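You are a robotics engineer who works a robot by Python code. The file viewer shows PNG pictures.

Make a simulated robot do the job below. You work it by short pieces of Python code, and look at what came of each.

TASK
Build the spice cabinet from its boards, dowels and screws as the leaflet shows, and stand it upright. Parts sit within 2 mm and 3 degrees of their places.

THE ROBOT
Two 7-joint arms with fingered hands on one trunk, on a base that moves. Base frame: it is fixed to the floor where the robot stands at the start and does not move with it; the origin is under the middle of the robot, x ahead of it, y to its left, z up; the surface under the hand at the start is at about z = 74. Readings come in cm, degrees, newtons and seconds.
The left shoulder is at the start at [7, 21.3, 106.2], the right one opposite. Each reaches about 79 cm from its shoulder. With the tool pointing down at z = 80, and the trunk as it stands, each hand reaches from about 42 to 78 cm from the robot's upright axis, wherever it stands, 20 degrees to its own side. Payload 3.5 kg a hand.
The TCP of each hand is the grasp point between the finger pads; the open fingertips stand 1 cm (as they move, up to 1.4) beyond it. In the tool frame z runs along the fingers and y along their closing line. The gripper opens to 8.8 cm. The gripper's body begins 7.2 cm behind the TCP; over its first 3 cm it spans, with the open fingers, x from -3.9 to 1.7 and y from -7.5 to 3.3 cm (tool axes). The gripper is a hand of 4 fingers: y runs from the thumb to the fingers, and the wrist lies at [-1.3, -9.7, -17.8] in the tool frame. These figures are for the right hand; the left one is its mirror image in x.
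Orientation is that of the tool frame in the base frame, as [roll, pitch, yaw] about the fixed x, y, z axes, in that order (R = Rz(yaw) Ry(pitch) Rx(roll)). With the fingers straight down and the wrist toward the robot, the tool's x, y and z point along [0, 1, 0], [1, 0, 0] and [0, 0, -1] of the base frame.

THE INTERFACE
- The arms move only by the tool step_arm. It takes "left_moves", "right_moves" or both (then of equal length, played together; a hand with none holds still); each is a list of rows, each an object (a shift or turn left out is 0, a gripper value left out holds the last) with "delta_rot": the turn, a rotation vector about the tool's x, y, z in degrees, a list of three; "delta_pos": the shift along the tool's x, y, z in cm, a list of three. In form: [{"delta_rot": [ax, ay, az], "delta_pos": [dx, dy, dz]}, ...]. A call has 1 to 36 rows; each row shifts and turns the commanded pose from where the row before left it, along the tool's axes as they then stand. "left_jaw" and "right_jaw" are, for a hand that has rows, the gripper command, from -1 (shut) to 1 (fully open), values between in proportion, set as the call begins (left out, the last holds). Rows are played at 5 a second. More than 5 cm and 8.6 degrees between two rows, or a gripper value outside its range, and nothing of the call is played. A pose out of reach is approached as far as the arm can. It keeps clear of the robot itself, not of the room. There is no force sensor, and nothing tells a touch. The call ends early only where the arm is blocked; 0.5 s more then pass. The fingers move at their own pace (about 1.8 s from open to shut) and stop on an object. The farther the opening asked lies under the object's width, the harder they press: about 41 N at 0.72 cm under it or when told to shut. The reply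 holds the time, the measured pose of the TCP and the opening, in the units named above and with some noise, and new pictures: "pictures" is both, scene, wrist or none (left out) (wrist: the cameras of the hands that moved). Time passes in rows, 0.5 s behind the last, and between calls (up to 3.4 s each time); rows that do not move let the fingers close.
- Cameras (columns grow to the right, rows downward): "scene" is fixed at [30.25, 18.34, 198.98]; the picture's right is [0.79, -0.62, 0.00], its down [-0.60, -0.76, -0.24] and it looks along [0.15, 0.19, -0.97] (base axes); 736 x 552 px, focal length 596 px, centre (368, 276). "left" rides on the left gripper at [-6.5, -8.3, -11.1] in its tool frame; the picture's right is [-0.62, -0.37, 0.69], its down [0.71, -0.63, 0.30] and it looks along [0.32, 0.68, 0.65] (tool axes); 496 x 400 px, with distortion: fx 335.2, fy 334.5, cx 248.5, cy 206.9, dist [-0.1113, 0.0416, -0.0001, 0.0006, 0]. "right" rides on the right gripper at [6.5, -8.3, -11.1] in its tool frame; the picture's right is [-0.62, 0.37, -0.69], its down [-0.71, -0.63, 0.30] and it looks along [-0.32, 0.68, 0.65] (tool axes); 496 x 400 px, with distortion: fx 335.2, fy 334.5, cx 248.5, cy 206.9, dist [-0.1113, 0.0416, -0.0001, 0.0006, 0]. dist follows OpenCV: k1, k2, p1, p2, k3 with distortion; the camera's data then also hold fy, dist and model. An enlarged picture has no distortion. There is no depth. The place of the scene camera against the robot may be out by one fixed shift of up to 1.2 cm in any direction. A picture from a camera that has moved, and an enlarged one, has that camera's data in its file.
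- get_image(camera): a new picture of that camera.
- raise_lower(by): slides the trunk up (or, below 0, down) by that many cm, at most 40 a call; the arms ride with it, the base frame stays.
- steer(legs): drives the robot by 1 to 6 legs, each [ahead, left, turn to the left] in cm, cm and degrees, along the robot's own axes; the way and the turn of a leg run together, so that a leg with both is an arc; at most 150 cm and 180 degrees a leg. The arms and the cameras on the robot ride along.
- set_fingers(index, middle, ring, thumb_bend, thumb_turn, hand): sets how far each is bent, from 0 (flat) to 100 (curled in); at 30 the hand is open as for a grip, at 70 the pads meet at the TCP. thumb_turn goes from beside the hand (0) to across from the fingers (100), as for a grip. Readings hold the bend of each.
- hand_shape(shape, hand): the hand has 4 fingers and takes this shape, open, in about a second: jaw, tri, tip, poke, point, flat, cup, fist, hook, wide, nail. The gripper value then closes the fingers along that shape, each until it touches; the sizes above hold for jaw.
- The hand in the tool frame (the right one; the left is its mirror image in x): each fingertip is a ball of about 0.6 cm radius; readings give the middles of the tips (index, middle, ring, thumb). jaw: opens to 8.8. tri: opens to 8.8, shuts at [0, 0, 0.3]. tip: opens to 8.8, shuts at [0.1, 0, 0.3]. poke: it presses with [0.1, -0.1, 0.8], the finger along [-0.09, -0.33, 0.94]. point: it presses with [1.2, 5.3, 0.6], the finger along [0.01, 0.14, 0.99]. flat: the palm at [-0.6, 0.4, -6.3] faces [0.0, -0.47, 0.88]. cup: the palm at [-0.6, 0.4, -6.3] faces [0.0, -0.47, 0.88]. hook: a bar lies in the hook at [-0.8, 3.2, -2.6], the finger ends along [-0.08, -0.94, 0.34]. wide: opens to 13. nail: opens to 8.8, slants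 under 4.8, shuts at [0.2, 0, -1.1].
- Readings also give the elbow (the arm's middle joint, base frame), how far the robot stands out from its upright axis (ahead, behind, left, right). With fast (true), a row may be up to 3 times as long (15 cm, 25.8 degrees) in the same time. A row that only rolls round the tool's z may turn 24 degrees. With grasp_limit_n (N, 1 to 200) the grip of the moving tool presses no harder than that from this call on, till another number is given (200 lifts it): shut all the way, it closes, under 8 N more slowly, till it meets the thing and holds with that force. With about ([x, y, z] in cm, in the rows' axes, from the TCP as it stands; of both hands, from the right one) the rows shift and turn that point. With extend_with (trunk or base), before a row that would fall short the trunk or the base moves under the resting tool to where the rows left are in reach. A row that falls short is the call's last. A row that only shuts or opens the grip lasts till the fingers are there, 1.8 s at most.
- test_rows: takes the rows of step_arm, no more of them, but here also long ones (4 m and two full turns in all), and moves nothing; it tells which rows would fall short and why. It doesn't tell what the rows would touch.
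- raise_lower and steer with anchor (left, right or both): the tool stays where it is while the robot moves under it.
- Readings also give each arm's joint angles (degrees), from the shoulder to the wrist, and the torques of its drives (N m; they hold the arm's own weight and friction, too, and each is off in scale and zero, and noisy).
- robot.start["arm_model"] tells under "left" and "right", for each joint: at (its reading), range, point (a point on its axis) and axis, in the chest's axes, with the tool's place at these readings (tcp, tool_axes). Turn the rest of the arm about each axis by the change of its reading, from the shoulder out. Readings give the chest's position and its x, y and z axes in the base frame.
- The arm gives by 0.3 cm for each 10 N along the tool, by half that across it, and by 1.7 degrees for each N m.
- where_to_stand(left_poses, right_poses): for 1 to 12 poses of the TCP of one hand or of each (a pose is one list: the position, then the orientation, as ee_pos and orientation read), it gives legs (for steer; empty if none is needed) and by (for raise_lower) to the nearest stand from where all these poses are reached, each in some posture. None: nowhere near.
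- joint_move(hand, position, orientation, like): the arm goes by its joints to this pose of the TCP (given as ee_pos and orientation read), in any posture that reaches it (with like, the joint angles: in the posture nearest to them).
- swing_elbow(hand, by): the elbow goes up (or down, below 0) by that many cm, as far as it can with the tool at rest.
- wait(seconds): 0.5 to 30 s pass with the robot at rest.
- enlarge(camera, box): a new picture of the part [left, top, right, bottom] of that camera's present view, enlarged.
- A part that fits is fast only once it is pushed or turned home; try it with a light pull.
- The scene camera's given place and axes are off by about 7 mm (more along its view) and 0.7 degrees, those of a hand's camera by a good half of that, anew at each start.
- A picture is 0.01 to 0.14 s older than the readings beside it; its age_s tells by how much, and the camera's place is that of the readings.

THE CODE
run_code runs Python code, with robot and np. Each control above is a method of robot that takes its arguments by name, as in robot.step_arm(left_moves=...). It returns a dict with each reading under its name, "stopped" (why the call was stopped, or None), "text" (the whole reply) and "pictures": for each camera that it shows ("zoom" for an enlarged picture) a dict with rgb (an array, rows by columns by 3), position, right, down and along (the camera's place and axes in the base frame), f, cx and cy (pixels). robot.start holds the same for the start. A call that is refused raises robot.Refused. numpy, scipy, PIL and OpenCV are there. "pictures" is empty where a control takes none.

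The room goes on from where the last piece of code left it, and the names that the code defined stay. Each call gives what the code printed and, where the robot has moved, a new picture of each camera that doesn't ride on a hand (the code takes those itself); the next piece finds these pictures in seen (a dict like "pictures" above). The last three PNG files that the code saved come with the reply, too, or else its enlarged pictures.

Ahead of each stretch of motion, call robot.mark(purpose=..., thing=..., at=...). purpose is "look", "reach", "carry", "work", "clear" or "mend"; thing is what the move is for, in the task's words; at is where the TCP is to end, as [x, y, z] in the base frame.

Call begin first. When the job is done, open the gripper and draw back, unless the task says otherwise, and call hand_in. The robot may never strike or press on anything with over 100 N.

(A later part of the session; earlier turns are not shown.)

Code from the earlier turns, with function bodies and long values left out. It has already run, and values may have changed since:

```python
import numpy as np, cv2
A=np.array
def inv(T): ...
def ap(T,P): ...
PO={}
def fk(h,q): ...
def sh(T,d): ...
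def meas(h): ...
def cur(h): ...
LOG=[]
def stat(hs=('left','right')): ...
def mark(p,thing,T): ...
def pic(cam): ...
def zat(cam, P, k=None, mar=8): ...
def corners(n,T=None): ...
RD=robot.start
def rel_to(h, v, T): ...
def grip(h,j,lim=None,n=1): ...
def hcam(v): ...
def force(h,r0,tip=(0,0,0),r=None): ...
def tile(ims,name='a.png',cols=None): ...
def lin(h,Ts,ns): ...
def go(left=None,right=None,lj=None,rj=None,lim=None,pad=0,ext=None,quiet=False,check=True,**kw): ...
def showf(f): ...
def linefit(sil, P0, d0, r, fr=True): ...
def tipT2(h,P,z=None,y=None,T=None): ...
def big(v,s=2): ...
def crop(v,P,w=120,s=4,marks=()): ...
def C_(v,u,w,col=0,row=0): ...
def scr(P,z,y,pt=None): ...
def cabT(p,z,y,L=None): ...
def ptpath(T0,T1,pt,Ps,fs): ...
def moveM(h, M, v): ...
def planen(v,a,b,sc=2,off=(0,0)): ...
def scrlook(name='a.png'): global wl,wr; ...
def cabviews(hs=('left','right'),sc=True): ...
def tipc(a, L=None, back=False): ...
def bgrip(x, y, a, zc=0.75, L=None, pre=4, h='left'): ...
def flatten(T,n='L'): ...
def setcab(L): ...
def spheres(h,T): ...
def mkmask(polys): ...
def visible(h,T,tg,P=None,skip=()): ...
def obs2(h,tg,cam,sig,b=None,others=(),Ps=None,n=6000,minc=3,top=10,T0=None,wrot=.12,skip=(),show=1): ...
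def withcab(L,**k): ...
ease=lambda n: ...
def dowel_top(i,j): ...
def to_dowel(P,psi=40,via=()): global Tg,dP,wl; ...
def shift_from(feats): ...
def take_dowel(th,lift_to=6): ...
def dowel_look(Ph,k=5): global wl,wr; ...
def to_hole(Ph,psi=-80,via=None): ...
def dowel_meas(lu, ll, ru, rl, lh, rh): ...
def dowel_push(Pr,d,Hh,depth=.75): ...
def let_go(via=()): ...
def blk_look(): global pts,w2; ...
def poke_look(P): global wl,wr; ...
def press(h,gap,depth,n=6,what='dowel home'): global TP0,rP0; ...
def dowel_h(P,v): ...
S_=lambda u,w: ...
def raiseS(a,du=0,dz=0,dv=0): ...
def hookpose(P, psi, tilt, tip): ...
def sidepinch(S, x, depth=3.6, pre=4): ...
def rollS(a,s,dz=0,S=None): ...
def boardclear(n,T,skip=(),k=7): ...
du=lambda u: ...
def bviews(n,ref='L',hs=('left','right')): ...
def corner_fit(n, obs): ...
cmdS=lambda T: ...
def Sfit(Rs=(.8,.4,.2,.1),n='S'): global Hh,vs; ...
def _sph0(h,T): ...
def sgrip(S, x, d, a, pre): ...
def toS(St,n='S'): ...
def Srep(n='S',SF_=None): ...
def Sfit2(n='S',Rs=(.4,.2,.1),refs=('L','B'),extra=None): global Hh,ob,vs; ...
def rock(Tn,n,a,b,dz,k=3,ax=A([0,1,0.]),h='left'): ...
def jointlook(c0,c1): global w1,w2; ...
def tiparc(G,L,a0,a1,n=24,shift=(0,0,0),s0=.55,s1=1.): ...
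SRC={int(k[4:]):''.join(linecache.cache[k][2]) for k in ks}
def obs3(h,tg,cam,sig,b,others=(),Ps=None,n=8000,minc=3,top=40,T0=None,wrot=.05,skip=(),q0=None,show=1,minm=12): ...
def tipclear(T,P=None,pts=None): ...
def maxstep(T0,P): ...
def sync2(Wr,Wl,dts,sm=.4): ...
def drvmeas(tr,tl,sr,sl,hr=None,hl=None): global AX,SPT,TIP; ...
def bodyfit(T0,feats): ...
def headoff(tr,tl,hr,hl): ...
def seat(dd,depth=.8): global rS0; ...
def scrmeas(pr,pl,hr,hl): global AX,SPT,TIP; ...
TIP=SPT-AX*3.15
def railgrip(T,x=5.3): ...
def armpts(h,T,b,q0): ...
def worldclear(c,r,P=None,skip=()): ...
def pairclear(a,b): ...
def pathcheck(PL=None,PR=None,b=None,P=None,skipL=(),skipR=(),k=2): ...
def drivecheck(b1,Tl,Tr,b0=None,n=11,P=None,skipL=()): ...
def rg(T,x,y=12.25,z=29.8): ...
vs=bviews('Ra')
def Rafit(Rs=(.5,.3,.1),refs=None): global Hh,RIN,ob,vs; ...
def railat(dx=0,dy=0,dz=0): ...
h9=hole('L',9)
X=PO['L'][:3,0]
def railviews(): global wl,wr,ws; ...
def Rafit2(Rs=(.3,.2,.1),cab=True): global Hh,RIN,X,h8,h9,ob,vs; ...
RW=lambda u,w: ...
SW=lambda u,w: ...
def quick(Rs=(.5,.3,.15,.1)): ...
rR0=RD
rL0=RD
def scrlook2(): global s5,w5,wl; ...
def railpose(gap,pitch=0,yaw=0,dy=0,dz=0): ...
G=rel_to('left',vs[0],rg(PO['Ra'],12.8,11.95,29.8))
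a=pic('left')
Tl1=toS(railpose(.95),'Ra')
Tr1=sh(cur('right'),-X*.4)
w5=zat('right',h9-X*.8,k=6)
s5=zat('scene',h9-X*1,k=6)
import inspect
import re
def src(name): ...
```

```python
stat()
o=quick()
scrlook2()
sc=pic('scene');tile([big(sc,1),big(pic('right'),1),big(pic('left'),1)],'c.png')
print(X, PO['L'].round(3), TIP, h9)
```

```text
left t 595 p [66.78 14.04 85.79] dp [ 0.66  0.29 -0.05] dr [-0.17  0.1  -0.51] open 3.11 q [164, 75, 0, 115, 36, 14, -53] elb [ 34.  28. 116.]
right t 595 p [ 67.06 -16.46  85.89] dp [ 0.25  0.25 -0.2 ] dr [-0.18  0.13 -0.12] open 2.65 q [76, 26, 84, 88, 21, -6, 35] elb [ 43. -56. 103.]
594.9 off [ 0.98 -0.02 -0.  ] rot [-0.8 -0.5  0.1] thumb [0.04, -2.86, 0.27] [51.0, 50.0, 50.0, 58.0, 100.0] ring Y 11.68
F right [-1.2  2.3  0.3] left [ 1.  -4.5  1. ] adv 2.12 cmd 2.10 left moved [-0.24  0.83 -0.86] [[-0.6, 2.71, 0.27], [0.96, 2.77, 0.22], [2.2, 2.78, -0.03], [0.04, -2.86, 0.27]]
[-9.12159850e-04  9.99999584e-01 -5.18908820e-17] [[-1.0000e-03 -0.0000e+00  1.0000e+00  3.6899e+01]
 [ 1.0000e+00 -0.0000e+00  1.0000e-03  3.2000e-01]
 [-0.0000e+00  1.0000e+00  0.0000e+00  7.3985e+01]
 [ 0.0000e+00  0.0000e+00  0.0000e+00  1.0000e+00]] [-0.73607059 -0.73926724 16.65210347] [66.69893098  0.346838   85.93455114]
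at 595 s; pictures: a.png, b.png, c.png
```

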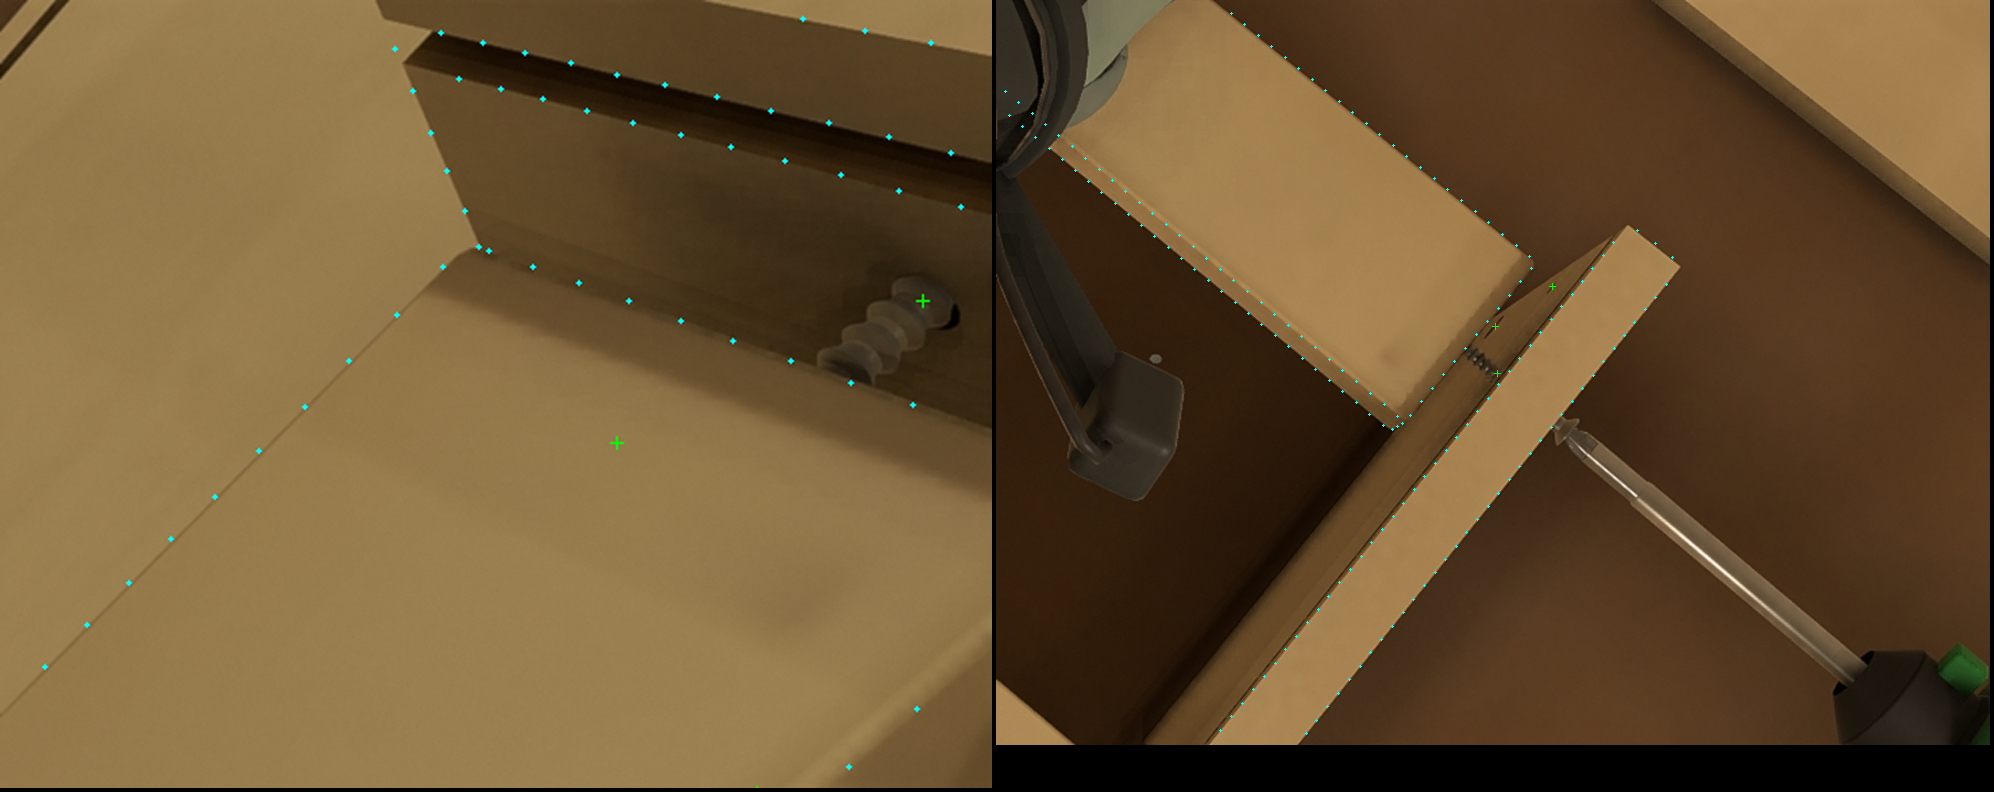

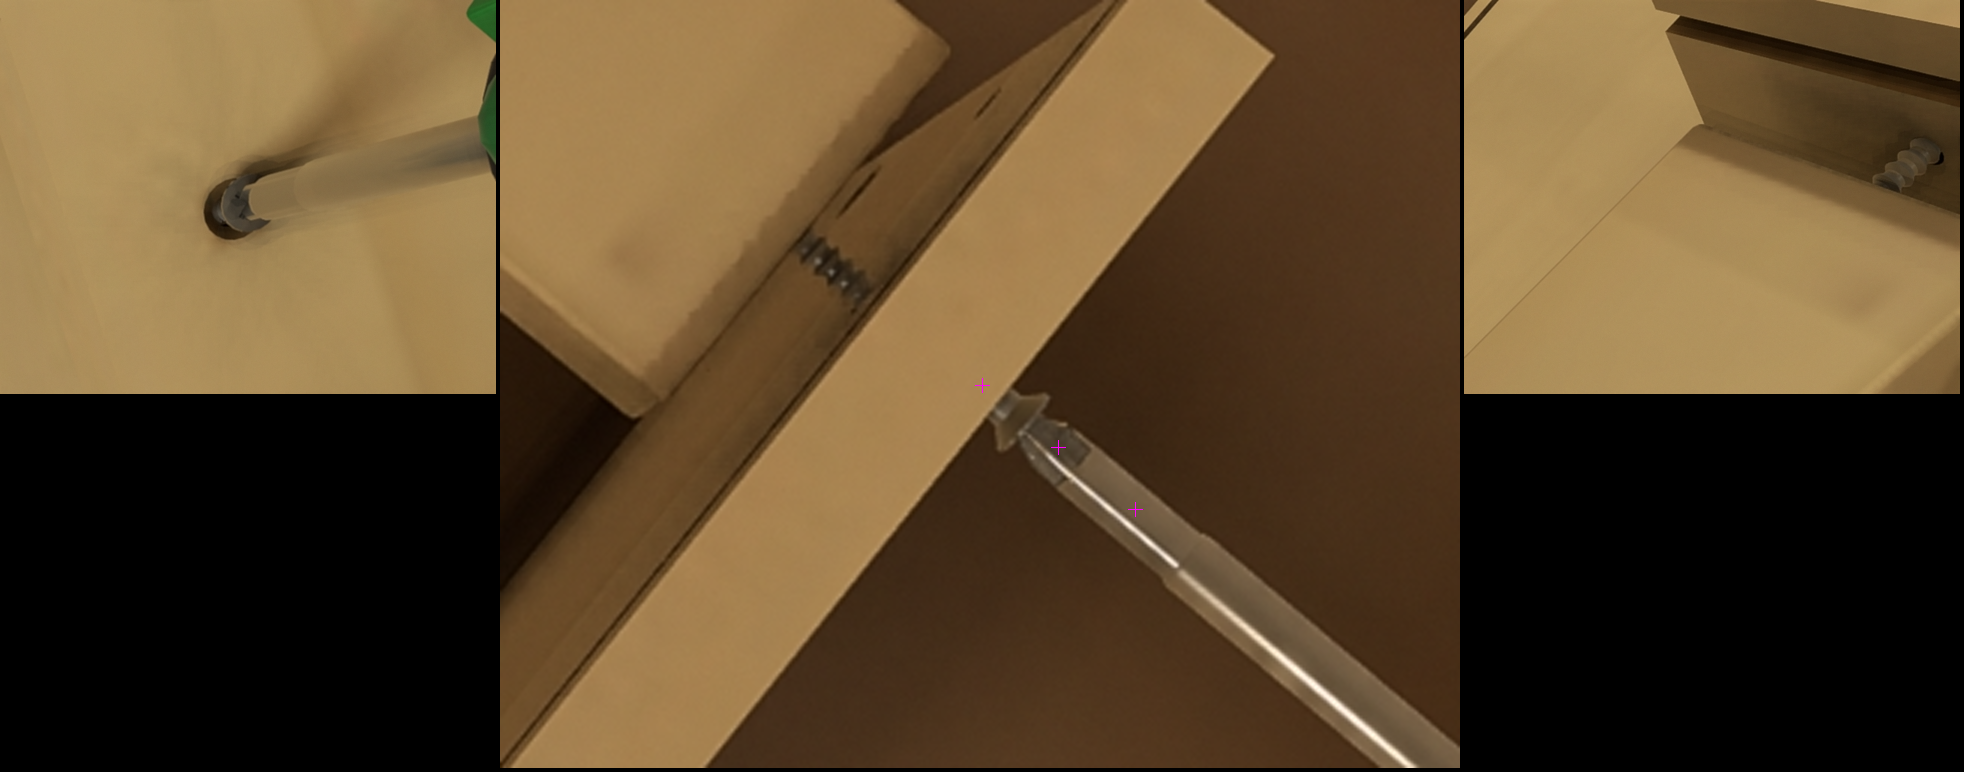

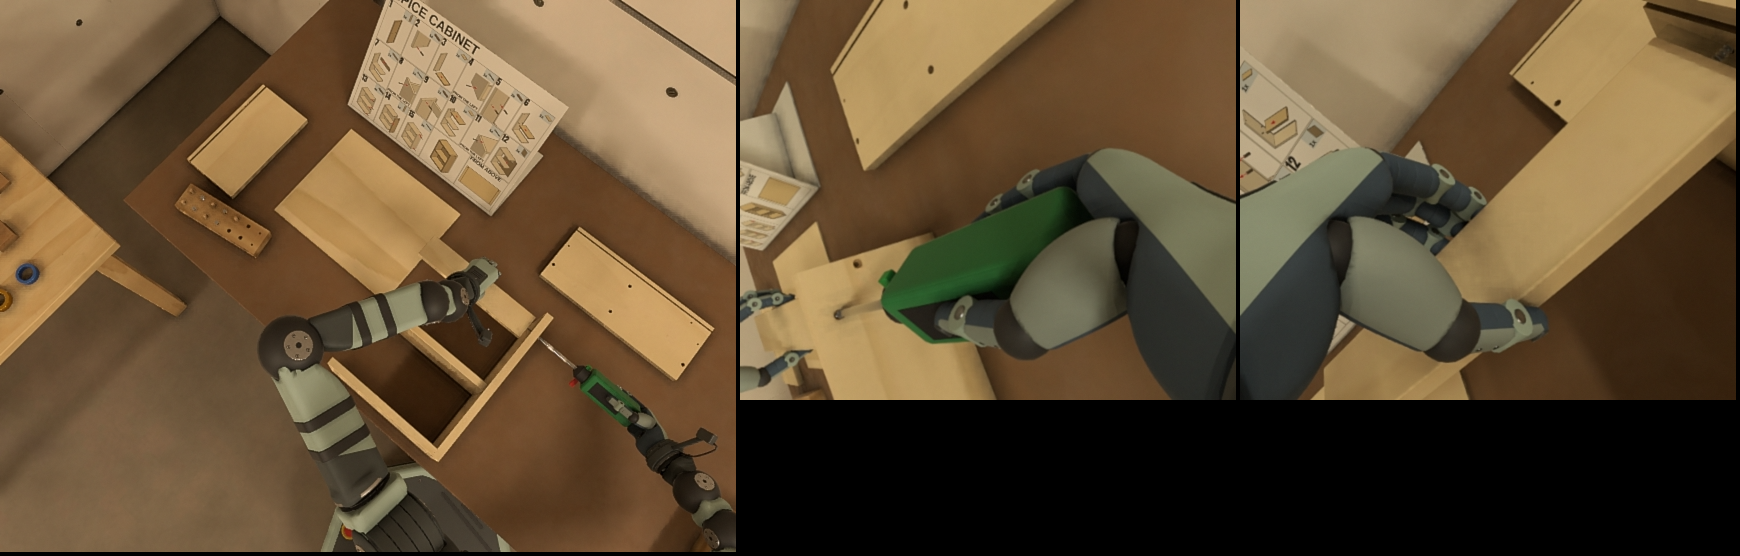

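```python
import linecache
ks=[k for k in linecache.cache if not k.startswith('/')]
Tc0=cur('right').copy();Tm0=meas('right').copy();TL0=cur('left').copy();TLm0=meas('left').copy()
mark('work','screw into the rail',sh(Tc0,X*1.5))
go(right=lin('right',[sh(Tc0,X*1.0)],[8]),left=lin('left',[sh(TL0,-X*1.15)],[8]),pad=3,quiet=True)
scrlook2();print(RD['time_s'])
```

```text
F right [-0.1 -0.   0. ] left [-0.9 -1.9  4.1] adv 0.92 cmd 1.00 left moved [ 0.1  -1.08 -0.14] [[-0.38, 1.2, 0.22], [0.93, 0.08, -0.26], [2.18, 0.74, -0.14], [-0.49, 0.81, -0.69]]
598.2
at 598 s; pictures: scene, b.png
```

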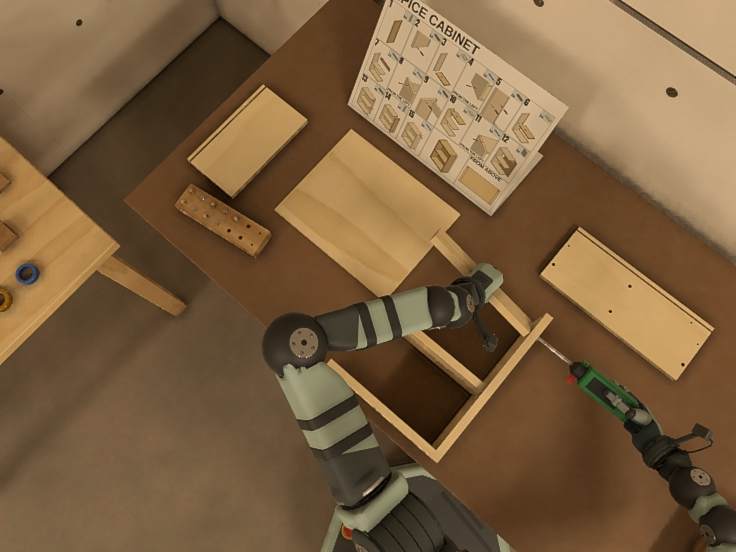

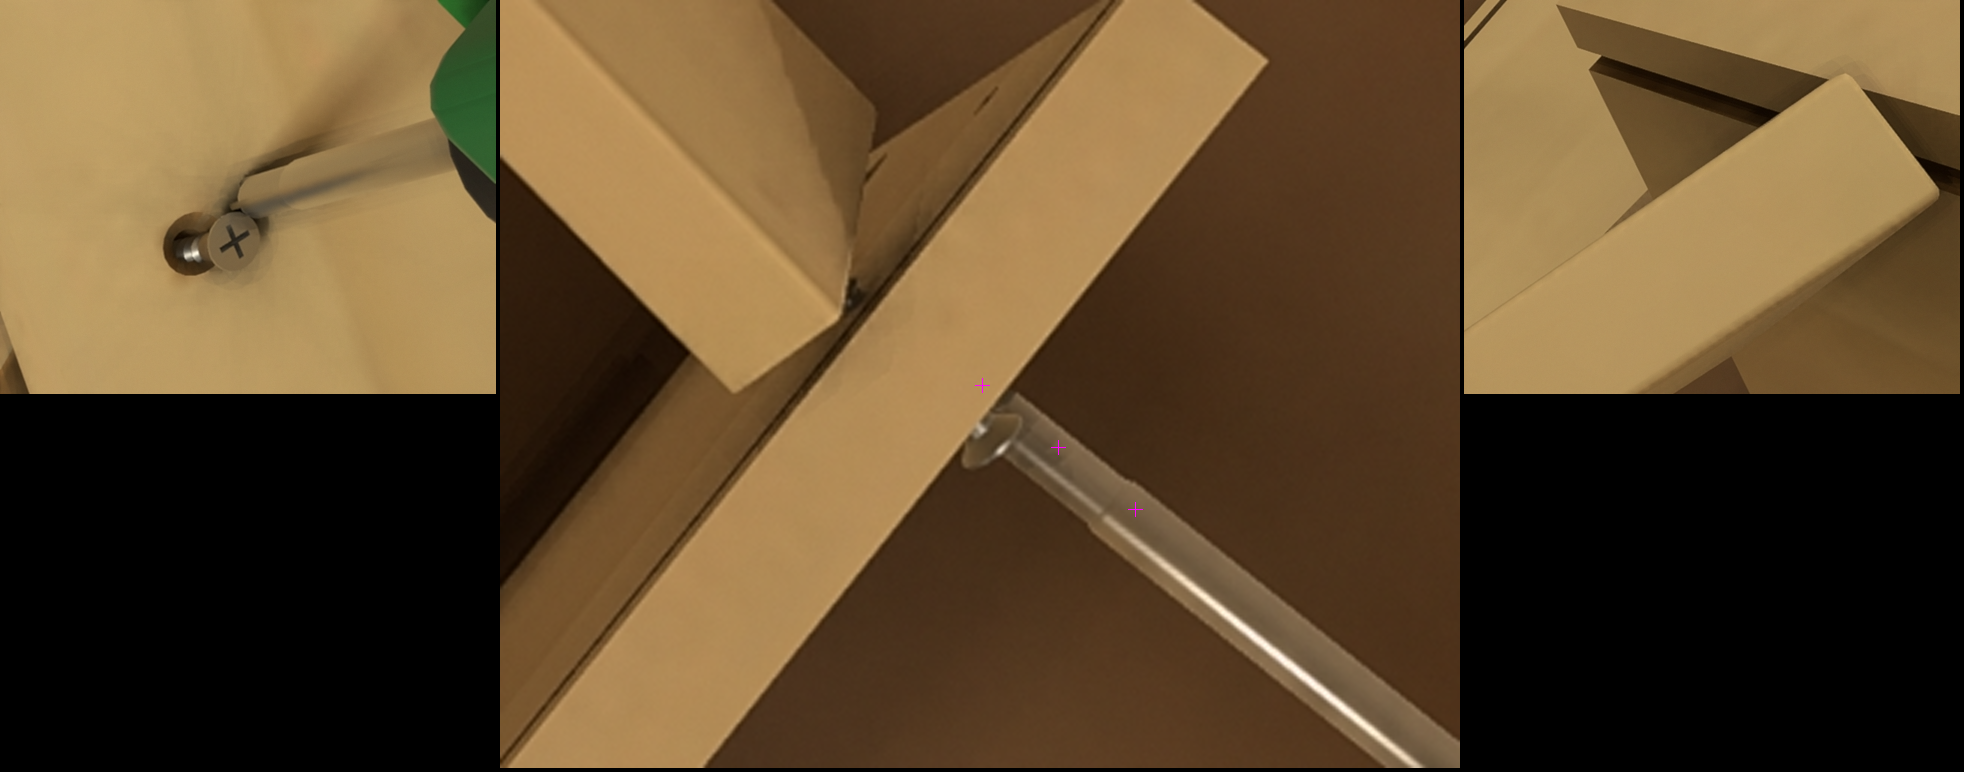

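```python
stat();print(RD['left_fingertips'],RD['left_bend'],RD['right_fingertips'])
a=pic('left');b=zat('scene',np.r_[corners('Ra'),corners('L')],mar=20);c=pic('right')
tile([big(a),big(c)],'a.png');tile([big(b)],'b.png')
```

```text
left t 598 p [66.88 12.96 85.65] dp [ 0.76  0.35 -0.19] dr [-0.07 -0.2  -0.39] open 1.18 q [160, 73, 3, 117, 35, 16, -51] elb [ 35.  28. 117.]
right t 598 p [ 67.21 -15.54  85.97] dp [ 0.39  0.17 -0.12] dr [-0.17  0.33  0.08] open 2.67 q [76, 24, 84, 87, 21, -6, 35] elb [ 43. -55. 103.]
[[-0.38, 1.2, 0.22], [0.93, 0.08, -0.26], [2.18, 0.74, -0.14], [-0.49, 0.81, -0.69]] [66.0, 73.0, 70.0, 73.0, 100.0] [[0.79, 2.3, 0.33], [-0.98, 2.33, 0.29], [-2.4, 2.23, -0.03], [0.12, -2.44, 0.21]]
at 598 s; pictures: a.png, b.png
```

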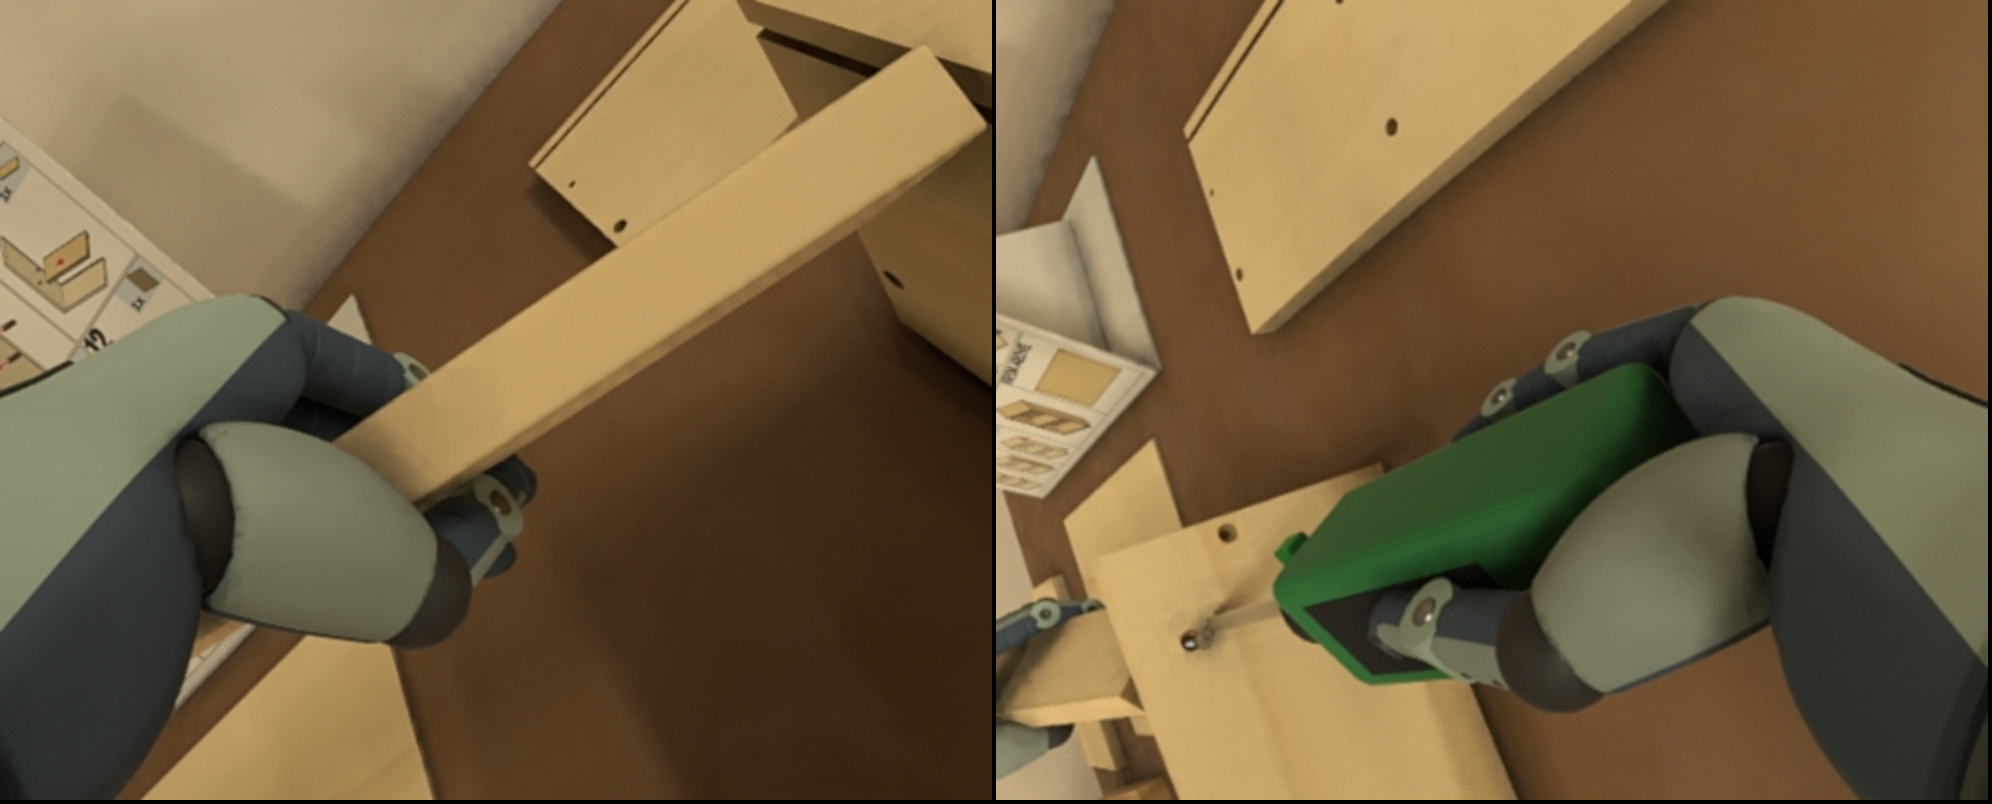

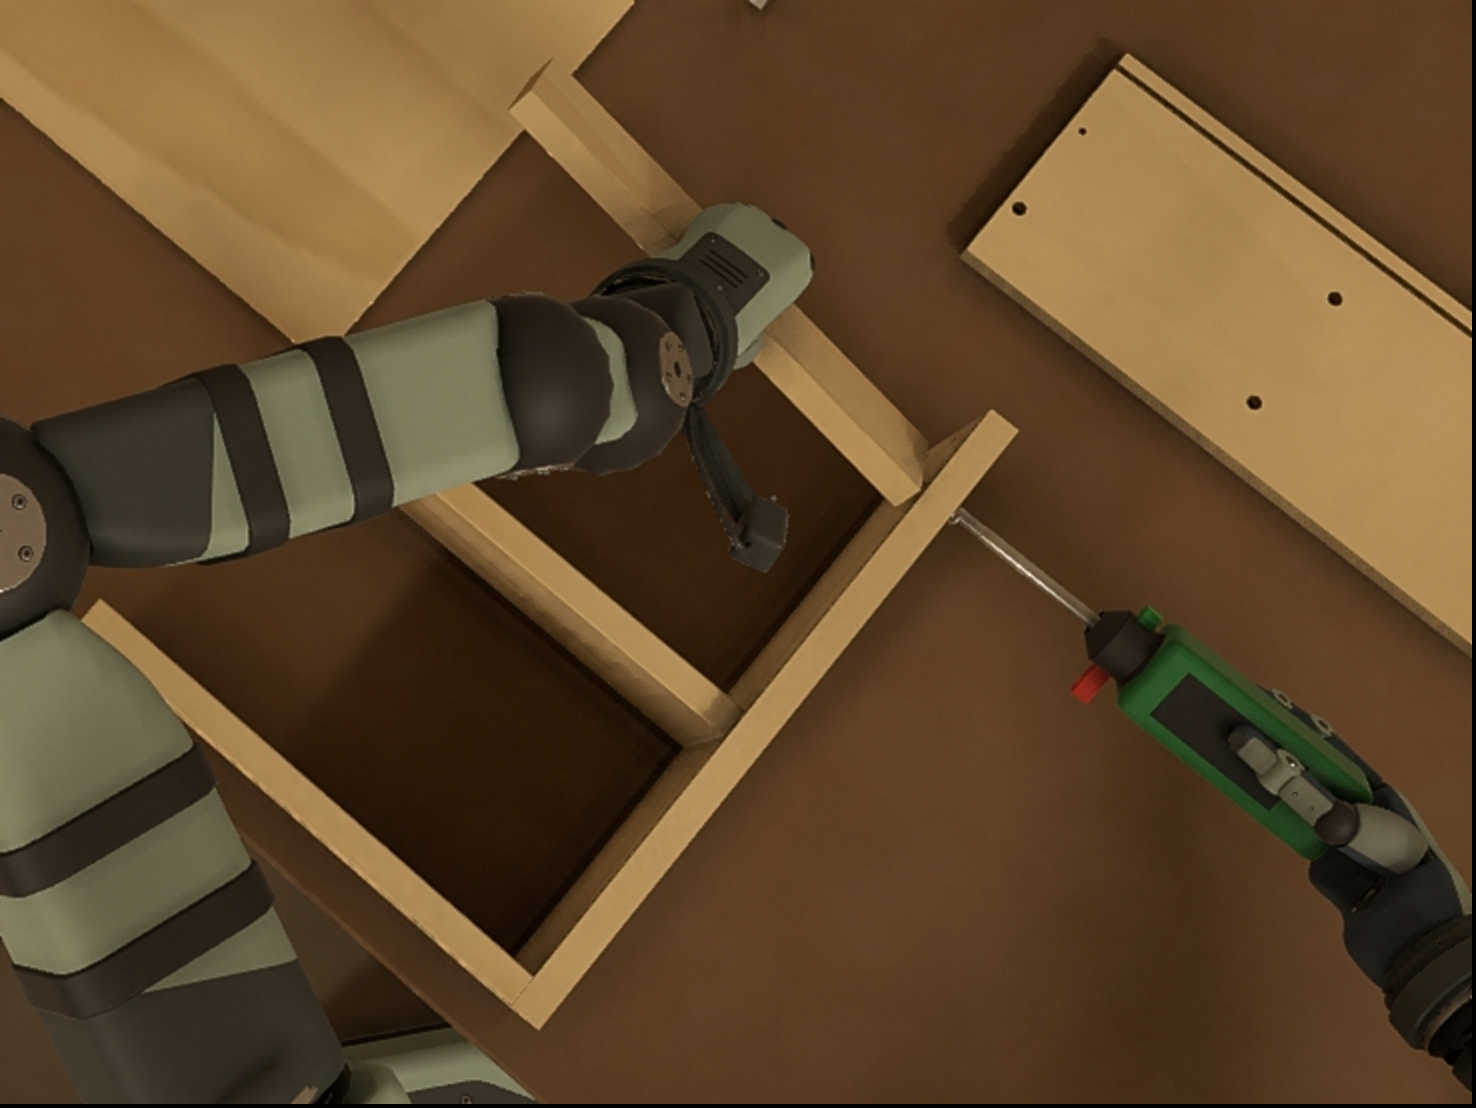

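```python
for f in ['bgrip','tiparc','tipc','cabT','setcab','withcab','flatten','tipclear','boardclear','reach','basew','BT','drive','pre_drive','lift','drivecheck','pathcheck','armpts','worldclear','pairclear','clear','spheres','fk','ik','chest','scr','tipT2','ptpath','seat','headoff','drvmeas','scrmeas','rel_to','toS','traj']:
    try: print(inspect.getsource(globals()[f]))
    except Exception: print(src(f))
```

```text
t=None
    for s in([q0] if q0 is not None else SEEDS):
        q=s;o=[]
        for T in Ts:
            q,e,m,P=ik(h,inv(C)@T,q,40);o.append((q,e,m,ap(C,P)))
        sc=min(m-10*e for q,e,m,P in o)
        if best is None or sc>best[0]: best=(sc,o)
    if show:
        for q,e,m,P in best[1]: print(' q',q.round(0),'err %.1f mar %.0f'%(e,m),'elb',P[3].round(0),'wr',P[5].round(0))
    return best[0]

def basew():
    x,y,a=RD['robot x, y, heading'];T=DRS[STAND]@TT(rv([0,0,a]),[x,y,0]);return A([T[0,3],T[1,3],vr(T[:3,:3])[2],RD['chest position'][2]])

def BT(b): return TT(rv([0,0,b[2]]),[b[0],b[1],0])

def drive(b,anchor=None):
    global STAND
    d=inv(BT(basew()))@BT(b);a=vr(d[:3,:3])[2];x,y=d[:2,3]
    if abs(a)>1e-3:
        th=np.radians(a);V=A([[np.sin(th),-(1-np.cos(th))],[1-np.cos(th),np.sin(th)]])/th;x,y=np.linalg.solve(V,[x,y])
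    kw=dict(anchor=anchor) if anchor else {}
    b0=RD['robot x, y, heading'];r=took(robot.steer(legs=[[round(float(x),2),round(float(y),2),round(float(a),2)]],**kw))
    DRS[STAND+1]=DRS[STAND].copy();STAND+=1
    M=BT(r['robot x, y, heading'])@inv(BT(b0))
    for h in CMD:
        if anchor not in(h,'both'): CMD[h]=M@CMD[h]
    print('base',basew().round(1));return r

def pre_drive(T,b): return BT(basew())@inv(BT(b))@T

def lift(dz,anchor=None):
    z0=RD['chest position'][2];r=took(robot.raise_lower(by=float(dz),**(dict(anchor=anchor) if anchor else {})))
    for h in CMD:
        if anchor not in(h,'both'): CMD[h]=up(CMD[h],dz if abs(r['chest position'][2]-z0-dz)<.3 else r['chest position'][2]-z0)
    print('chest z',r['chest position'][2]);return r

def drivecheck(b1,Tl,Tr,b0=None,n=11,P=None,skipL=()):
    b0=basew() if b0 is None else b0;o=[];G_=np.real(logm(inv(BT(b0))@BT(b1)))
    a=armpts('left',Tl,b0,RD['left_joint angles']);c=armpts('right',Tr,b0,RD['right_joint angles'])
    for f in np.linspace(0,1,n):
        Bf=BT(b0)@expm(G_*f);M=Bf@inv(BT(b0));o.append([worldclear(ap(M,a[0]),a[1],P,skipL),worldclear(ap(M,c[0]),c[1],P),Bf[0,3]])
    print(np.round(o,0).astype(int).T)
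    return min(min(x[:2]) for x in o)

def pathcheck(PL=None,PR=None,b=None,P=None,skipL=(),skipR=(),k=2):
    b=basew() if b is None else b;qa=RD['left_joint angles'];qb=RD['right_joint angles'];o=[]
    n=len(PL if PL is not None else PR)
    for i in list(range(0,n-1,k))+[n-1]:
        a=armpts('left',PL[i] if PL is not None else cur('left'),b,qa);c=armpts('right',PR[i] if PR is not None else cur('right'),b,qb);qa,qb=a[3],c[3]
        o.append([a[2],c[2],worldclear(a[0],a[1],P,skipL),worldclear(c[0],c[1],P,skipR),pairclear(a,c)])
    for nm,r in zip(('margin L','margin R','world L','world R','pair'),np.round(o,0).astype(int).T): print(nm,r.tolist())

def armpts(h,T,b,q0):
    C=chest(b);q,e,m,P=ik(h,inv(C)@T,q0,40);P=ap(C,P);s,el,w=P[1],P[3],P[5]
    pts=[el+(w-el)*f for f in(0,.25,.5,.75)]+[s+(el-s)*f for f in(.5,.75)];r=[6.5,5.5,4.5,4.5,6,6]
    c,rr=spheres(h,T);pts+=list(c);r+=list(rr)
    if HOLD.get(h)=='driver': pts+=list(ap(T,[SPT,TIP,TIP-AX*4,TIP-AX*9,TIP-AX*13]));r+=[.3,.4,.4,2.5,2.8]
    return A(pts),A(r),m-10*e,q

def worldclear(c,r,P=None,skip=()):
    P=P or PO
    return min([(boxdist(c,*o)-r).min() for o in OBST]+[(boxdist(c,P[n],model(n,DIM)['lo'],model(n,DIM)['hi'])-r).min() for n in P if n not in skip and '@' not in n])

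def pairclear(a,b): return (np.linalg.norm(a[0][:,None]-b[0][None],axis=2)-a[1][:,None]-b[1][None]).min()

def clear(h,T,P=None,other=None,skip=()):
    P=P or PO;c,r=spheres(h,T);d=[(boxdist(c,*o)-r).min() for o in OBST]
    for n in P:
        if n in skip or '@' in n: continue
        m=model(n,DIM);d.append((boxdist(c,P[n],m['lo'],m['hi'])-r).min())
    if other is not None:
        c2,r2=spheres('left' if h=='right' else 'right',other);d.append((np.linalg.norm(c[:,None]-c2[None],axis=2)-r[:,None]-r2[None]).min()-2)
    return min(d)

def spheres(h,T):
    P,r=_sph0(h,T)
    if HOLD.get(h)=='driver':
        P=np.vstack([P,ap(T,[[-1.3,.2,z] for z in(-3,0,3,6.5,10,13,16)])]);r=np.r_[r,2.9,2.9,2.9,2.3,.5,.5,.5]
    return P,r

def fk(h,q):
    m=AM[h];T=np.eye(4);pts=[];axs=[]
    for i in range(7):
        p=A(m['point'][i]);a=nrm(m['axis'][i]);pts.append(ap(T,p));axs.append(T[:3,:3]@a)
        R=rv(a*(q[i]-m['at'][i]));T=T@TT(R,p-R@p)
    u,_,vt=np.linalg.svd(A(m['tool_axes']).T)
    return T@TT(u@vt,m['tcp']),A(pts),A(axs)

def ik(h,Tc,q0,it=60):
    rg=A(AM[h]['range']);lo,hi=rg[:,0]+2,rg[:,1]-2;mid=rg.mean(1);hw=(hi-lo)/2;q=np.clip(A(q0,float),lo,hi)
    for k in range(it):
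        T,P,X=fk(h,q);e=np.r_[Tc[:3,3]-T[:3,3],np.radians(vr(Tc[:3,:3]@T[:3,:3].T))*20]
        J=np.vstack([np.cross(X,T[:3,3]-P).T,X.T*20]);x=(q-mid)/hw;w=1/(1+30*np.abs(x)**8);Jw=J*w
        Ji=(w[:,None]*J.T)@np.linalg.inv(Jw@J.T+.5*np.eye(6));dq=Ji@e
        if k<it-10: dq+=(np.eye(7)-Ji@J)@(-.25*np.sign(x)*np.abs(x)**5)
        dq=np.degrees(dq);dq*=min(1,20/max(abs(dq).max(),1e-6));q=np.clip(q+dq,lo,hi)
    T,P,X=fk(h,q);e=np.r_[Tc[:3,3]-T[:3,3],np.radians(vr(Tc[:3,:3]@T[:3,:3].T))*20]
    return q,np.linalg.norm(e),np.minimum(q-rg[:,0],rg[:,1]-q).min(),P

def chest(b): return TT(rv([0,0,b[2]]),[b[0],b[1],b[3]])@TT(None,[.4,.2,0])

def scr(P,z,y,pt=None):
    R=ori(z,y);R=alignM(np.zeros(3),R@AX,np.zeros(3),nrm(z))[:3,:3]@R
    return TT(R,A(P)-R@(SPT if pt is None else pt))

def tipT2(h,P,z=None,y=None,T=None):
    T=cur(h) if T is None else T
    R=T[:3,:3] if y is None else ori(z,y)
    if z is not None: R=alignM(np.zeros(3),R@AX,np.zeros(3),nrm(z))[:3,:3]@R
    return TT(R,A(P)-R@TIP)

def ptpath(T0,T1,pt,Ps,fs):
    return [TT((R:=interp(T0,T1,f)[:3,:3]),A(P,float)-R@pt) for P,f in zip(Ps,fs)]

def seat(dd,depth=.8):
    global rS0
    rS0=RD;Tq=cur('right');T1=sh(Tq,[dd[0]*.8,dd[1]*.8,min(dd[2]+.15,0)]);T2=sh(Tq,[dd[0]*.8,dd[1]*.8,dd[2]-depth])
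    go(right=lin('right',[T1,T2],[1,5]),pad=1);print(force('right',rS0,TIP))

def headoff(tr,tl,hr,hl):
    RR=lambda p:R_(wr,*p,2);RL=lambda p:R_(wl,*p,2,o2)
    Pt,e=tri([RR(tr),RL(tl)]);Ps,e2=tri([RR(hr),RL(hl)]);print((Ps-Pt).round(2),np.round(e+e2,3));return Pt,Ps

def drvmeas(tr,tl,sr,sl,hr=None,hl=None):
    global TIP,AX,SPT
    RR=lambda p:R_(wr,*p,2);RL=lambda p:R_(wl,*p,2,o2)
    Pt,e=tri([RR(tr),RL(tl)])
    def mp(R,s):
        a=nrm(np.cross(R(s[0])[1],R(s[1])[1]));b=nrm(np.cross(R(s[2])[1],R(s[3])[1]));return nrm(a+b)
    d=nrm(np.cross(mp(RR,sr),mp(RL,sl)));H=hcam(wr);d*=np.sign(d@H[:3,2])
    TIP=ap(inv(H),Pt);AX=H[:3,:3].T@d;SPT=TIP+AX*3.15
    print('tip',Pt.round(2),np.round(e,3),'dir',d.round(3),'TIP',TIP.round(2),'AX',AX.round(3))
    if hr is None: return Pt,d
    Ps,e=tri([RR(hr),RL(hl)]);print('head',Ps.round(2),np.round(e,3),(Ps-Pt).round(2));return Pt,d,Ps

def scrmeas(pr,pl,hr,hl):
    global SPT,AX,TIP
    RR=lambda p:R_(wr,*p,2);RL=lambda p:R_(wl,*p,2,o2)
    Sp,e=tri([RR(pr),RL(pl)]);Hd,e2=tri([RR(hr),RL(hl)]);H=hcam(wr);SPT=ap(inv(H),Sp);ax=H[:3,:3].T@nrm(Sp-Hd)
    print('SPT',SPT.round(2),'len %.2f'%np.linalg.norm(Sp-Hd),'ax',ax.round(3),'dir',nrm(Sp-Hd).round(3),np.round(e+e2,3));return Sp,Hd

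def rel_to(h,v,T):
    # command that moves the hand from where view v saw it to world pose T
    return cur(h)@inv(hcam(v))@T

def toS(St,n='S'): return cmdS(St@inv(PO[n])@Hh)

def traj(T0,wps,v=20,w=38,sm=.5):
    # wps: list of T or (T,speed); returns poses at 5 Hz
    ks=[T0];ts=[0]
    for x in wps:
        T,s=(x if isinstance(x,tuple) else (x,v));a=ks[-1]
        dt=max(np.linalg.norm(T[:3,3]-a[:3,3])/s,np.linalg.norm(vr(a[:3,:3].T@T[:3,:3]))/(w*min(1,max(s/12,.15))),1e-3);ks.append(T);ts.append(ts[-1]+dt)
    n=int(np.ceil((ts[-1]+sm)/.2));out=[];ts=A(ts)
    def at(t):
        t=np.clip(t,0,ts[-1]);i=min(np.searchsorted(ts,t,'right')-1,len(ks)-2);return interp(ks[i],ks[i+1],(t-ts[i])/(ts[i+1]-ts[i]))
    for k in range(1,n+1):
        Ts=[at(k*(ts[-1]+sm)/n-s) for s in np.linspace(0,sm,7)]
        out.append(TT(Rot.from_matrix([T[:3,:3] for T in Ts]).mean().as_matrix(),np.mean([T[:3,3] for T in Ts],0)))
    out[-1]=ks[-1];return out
at 598 s; pictures: none, as the robot has not moved
```

```python
print(len(LOG))
for i,r in enumerate(LOG):
    if 'right_joint torques' not in r: continue
    T,P,Xx=fk('right',r['right_joint angles'])
    z=A(r['chest axes']).T@T[:3,2]
    if abs(z[2])<.15 and r['time_s']>100 and r['right_opening']>2.3 and r['right_opening']<3:
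        print(i,r['time_s'],np.round(r['right_ee_pos'],1) if 'right_ee_pos' in r else '',r['right_joint torques'],np.round(Xx[4:]@T[:3,2],2))
```

```text
8 ]
142 362.6 [ 37.5 -29.7  90.2] [10.05, -1.3, 6.5, -0.83, -1.17, -1.28, 0.08] [0.96 0.06 0.8 ]
143 364.5 [ 37.5 -29.7  90.2] [10.48, -0.91, 6.56, -0.53, -1.13, -1.2, 0.03] [0.96 0.06 0.8 ]
144 365.8 [ 37.5 -29.7  90.2] [10.34, -0.69, 6.42, -0.59, -1.14, -1.2, 0.04] [0.96 0.06 0.8 ]
145 368.0 [ 37.5 -29.7  90.2] [10.23, -1.08, 6.53, -0.7, -1.11, -1.16, 0.04] [0.96 0.06 0.8 ]
146 369.2 [ 37.6 -29.7  90.2] [10.3, -0.87, 6.56, -0.7, -1.12, -1.2, 0.09] [0.96 0.06 0.8 ]
147 373.2 [ 37.5 -29.7  90.2] [9.94, -1.27, 6.53, -0.99, -1.15, -1.24, 0.09] [0.96 0.06 0.8 ]
148 376.8 [ 37.6 -29.7  90.1] [10.67, -0.68, 6.4, -0.28, -1.09, -1.19, 0.06] [0.96 0.06 0.8 ]
149 382.6 [ 37.3 -30.   90. ] [5.47, -1.85, 7.18, 0.82, -1.61, -1.01, 0.06] [ 1.   -0.03  0.8 ]
150 386.2 [ 37.3 -30.1  90. ] [5.37, -1.71, 6.78, 1.02, -1.75, -0.98, 0.08] [ 1.   -0.03  0.8 ]
151 387.7 [ 37.3 -30.   90. ] [5.41, -2.11, 7.12, 0.83, -1.68, -0.99, 0.07] [ 1.   -0.03  0.8 ]
152 388.6 [ 37.3 -30.   90. ] [5.5, -1.4, 6.84, 0.86, -1.72, -0.99, 0.06] [ 1.   -0.03  0.8 ]
153 393.2 [ 37.4 -30.1  90. ] [5.43, -1.68, 7.12, 1.07, -1.7, -1.03, 0.09] [ 1.   -0.03  0.8 ]
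154 395.0 [ 37.4 -30.1  90. ] [5.48, -1.27, 7.18, 0.98, -1.72, -0.98, 0.08] [ 1.   -0.03  0.8 ]
155 398.0 [ 37.4 -30.1  90. ] [5.71, -1.61, 6.97, 0.86, -1.7, -0.99, 0.04] [ 1.   -0.03  0.8 ]
156 404.9 [ 37.5 -30.1  90. ] [5.37, -1.83, 6.88, 0.71, -1.74, -1.0, 0.06] [ 1.   -0.03  0.8 ]
157 407.2 [ 37.4 -30.1  89.9] [5.6, -1.71, 7.09, 1.02, -1.7, -1.03, 0.05] [ 1.   -0.03  0.8 ]
158 409.3 [ 37.2 -30.3  90. ] [5.43, -2.02, 7.1, 0.75, -1.83, -1.05, 0.09] [ 1.   -0.03  0.8 ]
159 410.5 [ 37.4 -30.1  90. ] [5.28, -1.63, 6.97, 0.93, -1.72, -1.04, 0.03] [ 1.   -0.03  0.8 ]
160 417.1 [ 37.4 -30.1  90. ] [5.47, -1.52, 7.05, 0.98, -1.75, -1.02, 0.04] [ 1.   -0.03  0.8 ]
161 419.3 [ 37.4 -30.1  90. ] [5.6, -1.79, 7.13, 0.82, -1.69, -1.01, 0.05] [ 1.   -0.03  0.8 ]
162 421.9 [ 37.3 -30.2  90. ] [5.26, -1.59, 7.08, 0.94, -1.69, -1.06, 0.03] [ 1.   -0.03  0.8 ]
163 423.2 [ 37.3 -30.2  90. ] [5.55, -1.67, 7.08, 1.02, -1.71, -1.0, 0.06] [ 1.   -0.03  0.8 ]
164 424.3 [ 37.3 -30.2  90. ] [5.54, -1.52, 6.98, 1.0, -1.69, -0.98, 0.06] [ 1.   -0.03  0.8 ]
165 426.3 [ 37.4 -30.2  89.9] [4.9, -2.09, 6.82, 0.49, -1.79, -1.02, 0.08] [ 1.   -0.03  0.8 ]
166 427.9 [ 37.3 -30.2  90. ] [6.0, -1.58, 7.04, 1.05, -1.61, -0.94, 0.06] [ 1.   -0.03  0.8 ]
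167 429.6 [ 37.  -30.2  90.1] [5.11, -2.16, 6.98, 1.01, -1.8, -0.99, 0.06] [ 1.   -0.03  0.8 ]
168 431.2 [ 37.6 -30.1  89.9] [5.77, -0.95, 7.23, 1.66, -1.65, -0.95, 0.05] [ 1.   -0.03  0.8 ]
169 434.1 [ 37.3 -30.2  90.1] [5.03, -2.29, 6.84, 0.64, -1.81, -1.11, 0.07] [ 1.   -0.03  0.8 ]
170 435.8 [ 37.3 -30.2  90.1] [5.26, -1.73, 7.09, 1.03, -1.73, -1.03, 0.08] [ 1.   -0.03  0.8 ]
171 436.9 [ 37.3 -30.2  90.1] [5.33, -1.15, 6.92, 1.05, -1.71, -0.98, 0.08] [ 1.   -0.03  0.8 ]
172 439.3 [ 36.8 -30.   90.1] [5.9, -1.37, 7.34, 1.19, -1.61, -0.98, 0.06] [ 1.   -0.03  0.8 ]
173 440.6 [ 37.1 -30.1  90.1] [5.7, -1.21, 7.06, 1.28, -1.64, -0.97, 0.07] [ 1.   -0.03  0.8 ]
174 443.5 [ 36.9 -30.3  90.2] [6.09, -1.36, 7.16, 1.35, -1.6, -0.88, 0.07] [ 1.   -0.03  0.8 ]
175 448.8 [ 36.9 -30.4  90.2] [5.95, -1.53, 7.46, 1.27, -1.62, -0.86, 0.07] [ 1.   -0.03  0.8 ]
176 452.9 [ 36.9 -30.4  90.2] [5.96, -1.25, 7.27, 1.34, -1.6, -0.89, 0.1] [ 1.   -0.03  0.8 ]
177 454.0 [ 37.  -30.   90.3] [5.17, -2.1, 7.04, 0.77, -1.75, -1.02, 0.05] [ 1.   -0.03  0.8 ]
178 456.1 [ 37.4 -30.1  90. ] [5.05, -1.99, 7.09, 0.94, -1.75, -0.98, 0.08] [ 1.   -0.03  0.8 ]
179 457.0 [ 37.4 -30.1  90. ] [5.35, -1.83, 7.05, 1.15, -1.72, -1.01, 0.08] [ 1.   -0.03  0.8 ]
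180 460.3 [ 37.4 -30.1  90. ] [5.3, -1.67, 7.01, 0.98, -1.71, -1.02, 0.05] [ 1.   -0.03  0.8 ]
181 462.0 [ 37.4 -30.   90. ] [5.3, -1.9, 6.98, 0.62, -1.82, -1.03, 0.09] [ 1.   -0.03  0.8 ]
182 467.1 [ 37.2 -30.   90. ] [5.36, -1.79, 7.06, 1.14, -1.76, -1.0, 0.06] [ 1.   -0.03  0.8 ]
210 539.7 [70.5 -9.3 86.2] [12.87, 0.48, 7.62, 1.46, -2.26, -0.66, 0.0] [ 0.68 -0.33  0.8 ]
211 541.1 [69.5 -7.7 86.3] [12.17, 0.49, 7.92, 2.28, -2.43, -0.62, 0.02] [ 0.63 -0.34  0.8 ]
212 541.6 [69.5 -7.7 86.3] [12.37, 0.12, 7.89, 2.13, -2.43, -0.52, 0.02] [ 0.63 -0.34  0.8 ]
213 542.1 [69.5 -7.7 86.3] [12.38, -0.08, 7.75, 2.2, -2.46, -0.54, 0.05] [ 0.63 -0.34  0.8 ]
214 542.6 [69.5 -7.7 86.3] [12.28, 0.01, 8.15, 1.75, -2.46, -0.53, 0.04] [ 0.63 -0.34  0.8 ]
215 543.1 [69.5 -7.7 86.3] [12.43, 0.03, 7.88, 2.25, -2.47, -0.52, 0.06] [ 0.63 -0.34  0.8 ]
216 543.6 [69.5 -7.7 86.3] [12.28, -0.1, 7.99, 2.22, -2.44, -0.56, 0.02] [ 0.63 -0.34  0.8 ]
217 544.4 [69.5 -7.7 86.3] [12.3, 0.06, 7.74, 2.35, -2.45, -0.57, 0.06] [ 0.63 -0.34  0.8 ]
218 545.2 [69.5 -7.7 86.3] [12.32, 0.21, 7.85, 2.12, -2.47, -0.5, 0.05] [ 0.63 -0.34  0.8 ]
219 546.0 [69.5 -7.7 86.3] [12.28, 0.05, 7.68, 2.16, -2.43, -0.52, 0.04] [ 0.63 -0.34  0.8 ]
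220 546.8 [69.5 -7.7 86.3] [12.29, -0.03, 7.86, 2.26, -2.46, -0.54, 0.02] [ 0.63 -0.34  0.8 ]
221 547.6 [69.5 -7.7 86.3] [12.16, -0.11, 7.89, 2.17, -2.47, -0.55, 0.03] [ 0.63 -0.34  0.8 ]
222 548.4 [69.5 -7.7 86.3] [12.39, 0.14, 7.82, 2.19, -2.48, -0.52, 0.07] [ 0.63 -0.34  0.8 ]
223 549.2 [69.5 -7.7 86.3] [12.26, -0.13, 8.05, 2.12, -2.43, -0.51, 0.02] [ 0.63 -0.34  0.8 ]
224 550.0 [69.5 -7.7 86.3] [12.2, 0.02, 7.93, 2.1, -2.46, -0.5, 0.04] [ 0.63 -0.34  0.8 ]
225 551.3 [69.5 -7.7 86.3] [12.3, 0.15, 7.79, 2.18, -2.44, -0.54, 0.05] [ 0.63 -0.34  0.8 ]
226 552.4 [69.5 -7.7 86.3] [12.12, 0.13, 7.78, 2.29, -2.44, -0.56, 0.04] [ 0.63 -0.34  0.8 ]
227 553.5 [69.5 -7.7 86.3] [12.43, 0.08, 7.85, 2.23, -2.46, -0.57, 0.04] [ 0.63 -0.34  0.8 ]
228 554.6 [69.5 -7.7 86.3] [12.25, 0.07, 7.69, 2.03, -2.47, -0.52, 0.03] [ 0.63 -0.34  0.8 ]
229 555.1 [69.5 -7.7 86.3] [12.4, -0.04, 7.86, 2.12, -2.45, -0.51, 0.05] [ 0.63 -0.34  0.8 ]
230 557.0 [69.1 -6.4 86. ] [12.06, -0.52, 7.6, 2.03, -2.58, -0.62, 0.01] [ 0.61 -0.35  0.8 ]
231 557.6 [69.  -6.4 85.9] [12.44, 0.34, 7.64, 2.24, -2.43, -0.53, 0.02] [ 0.61 -0.35  0.8 ]
232 558.2 [69.1 -6.4 85.9] [12.28, 0.07, 7.89, 2.28, -2.45, -0.52, 0.03] [ 0.61 -0.35  0.8 ]
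233 558.8 [69.1 -6.4 85.9] [12.16, -0.19, 7.88, 2.22, -2.45, -0.52, 0.05] [ 0.61 -0.35  0.8 ]
234 559.4 [69.1 -6.4 85.9] [12.2, -0.25, 7.76, 2.22, -2.48, -0.49, 0.02] [ 0.61 -0.35  0.8 ]
235 560.0 [69.  -6.4 85.9] [12.25, -0.27, 7.63, 2.13, -2.49, -0.53, 0.02] [ 0.61 -0.35  0.8 ]
236 560.7 [69.1 -6.4 85.9] [12.3, -0.09, 7.73, 2.45, -2.49, -0.51, 0.03] [ 0.61 -0.35  0.8 ]
237 561.3 [69.  -6.4 85.9] [12.16, 0.0, 7.75, 2.12, -2.47, -0.48, 0.05] [ 0.61 -0.35  0.8 ]
238 561.9 [69.1 -6.4 85.9] [12.2, -0.06, 7.77, 2.14, -2.46, -0.54, 0.04] [ 0.61 -0.35  0.8 ]
239 562.6 [69.1 -6.4 85.9] [12.42, -0.03, 7.78, 2.19, -2.45, -0.47, 0.02] [ 0.61 -0.35  0.8 ]
240 563.0 [69.1 -6.4 85.9] [12.33, 0.13, 7.78, 2.09, -2.51, -0.51, 0.03] [ 0.61 -0.35  0.8 ]
241 564.3 [69.  -5.5 86. ] [12.27, -3.15, 8.21, 4.18, -2.85, -1.22, 0.01] [ 0.59 -0.35  0.8 ]
242 566.2 [68.8 -5.  86. ] [12.13, -5.52, 8.66, 5.83, -3.38, -1.57, 0.02] [ 0.58 -0.35  0.8 ]
243 570.3 [68.7 -4.9 86. ] [11.86, -4.64, 8.38, 5.11, -3.07, -1.45, -0.02] [ 0.58 -0.35  0.8 ]
244 573.5 [68.8 -4.5 86. ] [11.82, -8.11, 8.48, 8.02, -3.49, -2.06, 0.0] [ 0.58 -0.34  0.8 ]
245 582.7 [68.7 -4.  86. ] [11.85, -3.49, 8.17, 4.66, -2.74, -1.11, 0.09] [ 0.57 -0.34  0.8 ]
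246 584.2 [68.5 -4.1 86. ] [11.7, -1.79, 7.56, 2.98, -2.25, -0.92, -0.01] [ 0.58 -0.34  0.8 ]
247 586.0 [68.5 -4.1 86. ] [12.31, -1.64, 7.75, 3.21, -2.32, -0.65, 0.0] [ 0.58 -0.35  0.8 ]
248 587.3 [68.5 -4.1 86. ] [11.7, -1.02, 7.57, 3.35, -2.41, -0.85, -0.03] [ 0.58 -0.35  0.8 ]
249 589.3 [68.5 -4.1 86. ] [12.09, -0.74, 7.73, 3.03, -2.25, -0.67, -0.01] [ 0.58 -0.35  0.8 ]
250 590.5 [68.5 -4.1 86. ] [11.9, -1.18, 7.6, 3.02, -2.37, -0.69, -0.06] [ 0.58 -0.35  0.8 ]
251 592.9 [68.6 -4.  86.1] [11.64, -1.85, 7.72, 3.85, -2.46, -0.88, -0.03] [ 0.58 -0.35  0.8 ]
252 594.9 [68.5 -4.4 85.9] [12.16, -1.64, 7.89, 3.41, -2.56, -1.15, 0.02] [ 0.58 -0.34  0.8 ]
253 598.2 [68.5 -3.4 86. ] [12.22, 0.26, 7.85, 2.29, -2.5, -0.52, 0.02] [ 0.57 -0.35  0.8 ]
at 598 s; pictures: none, as the robot has not moved
```

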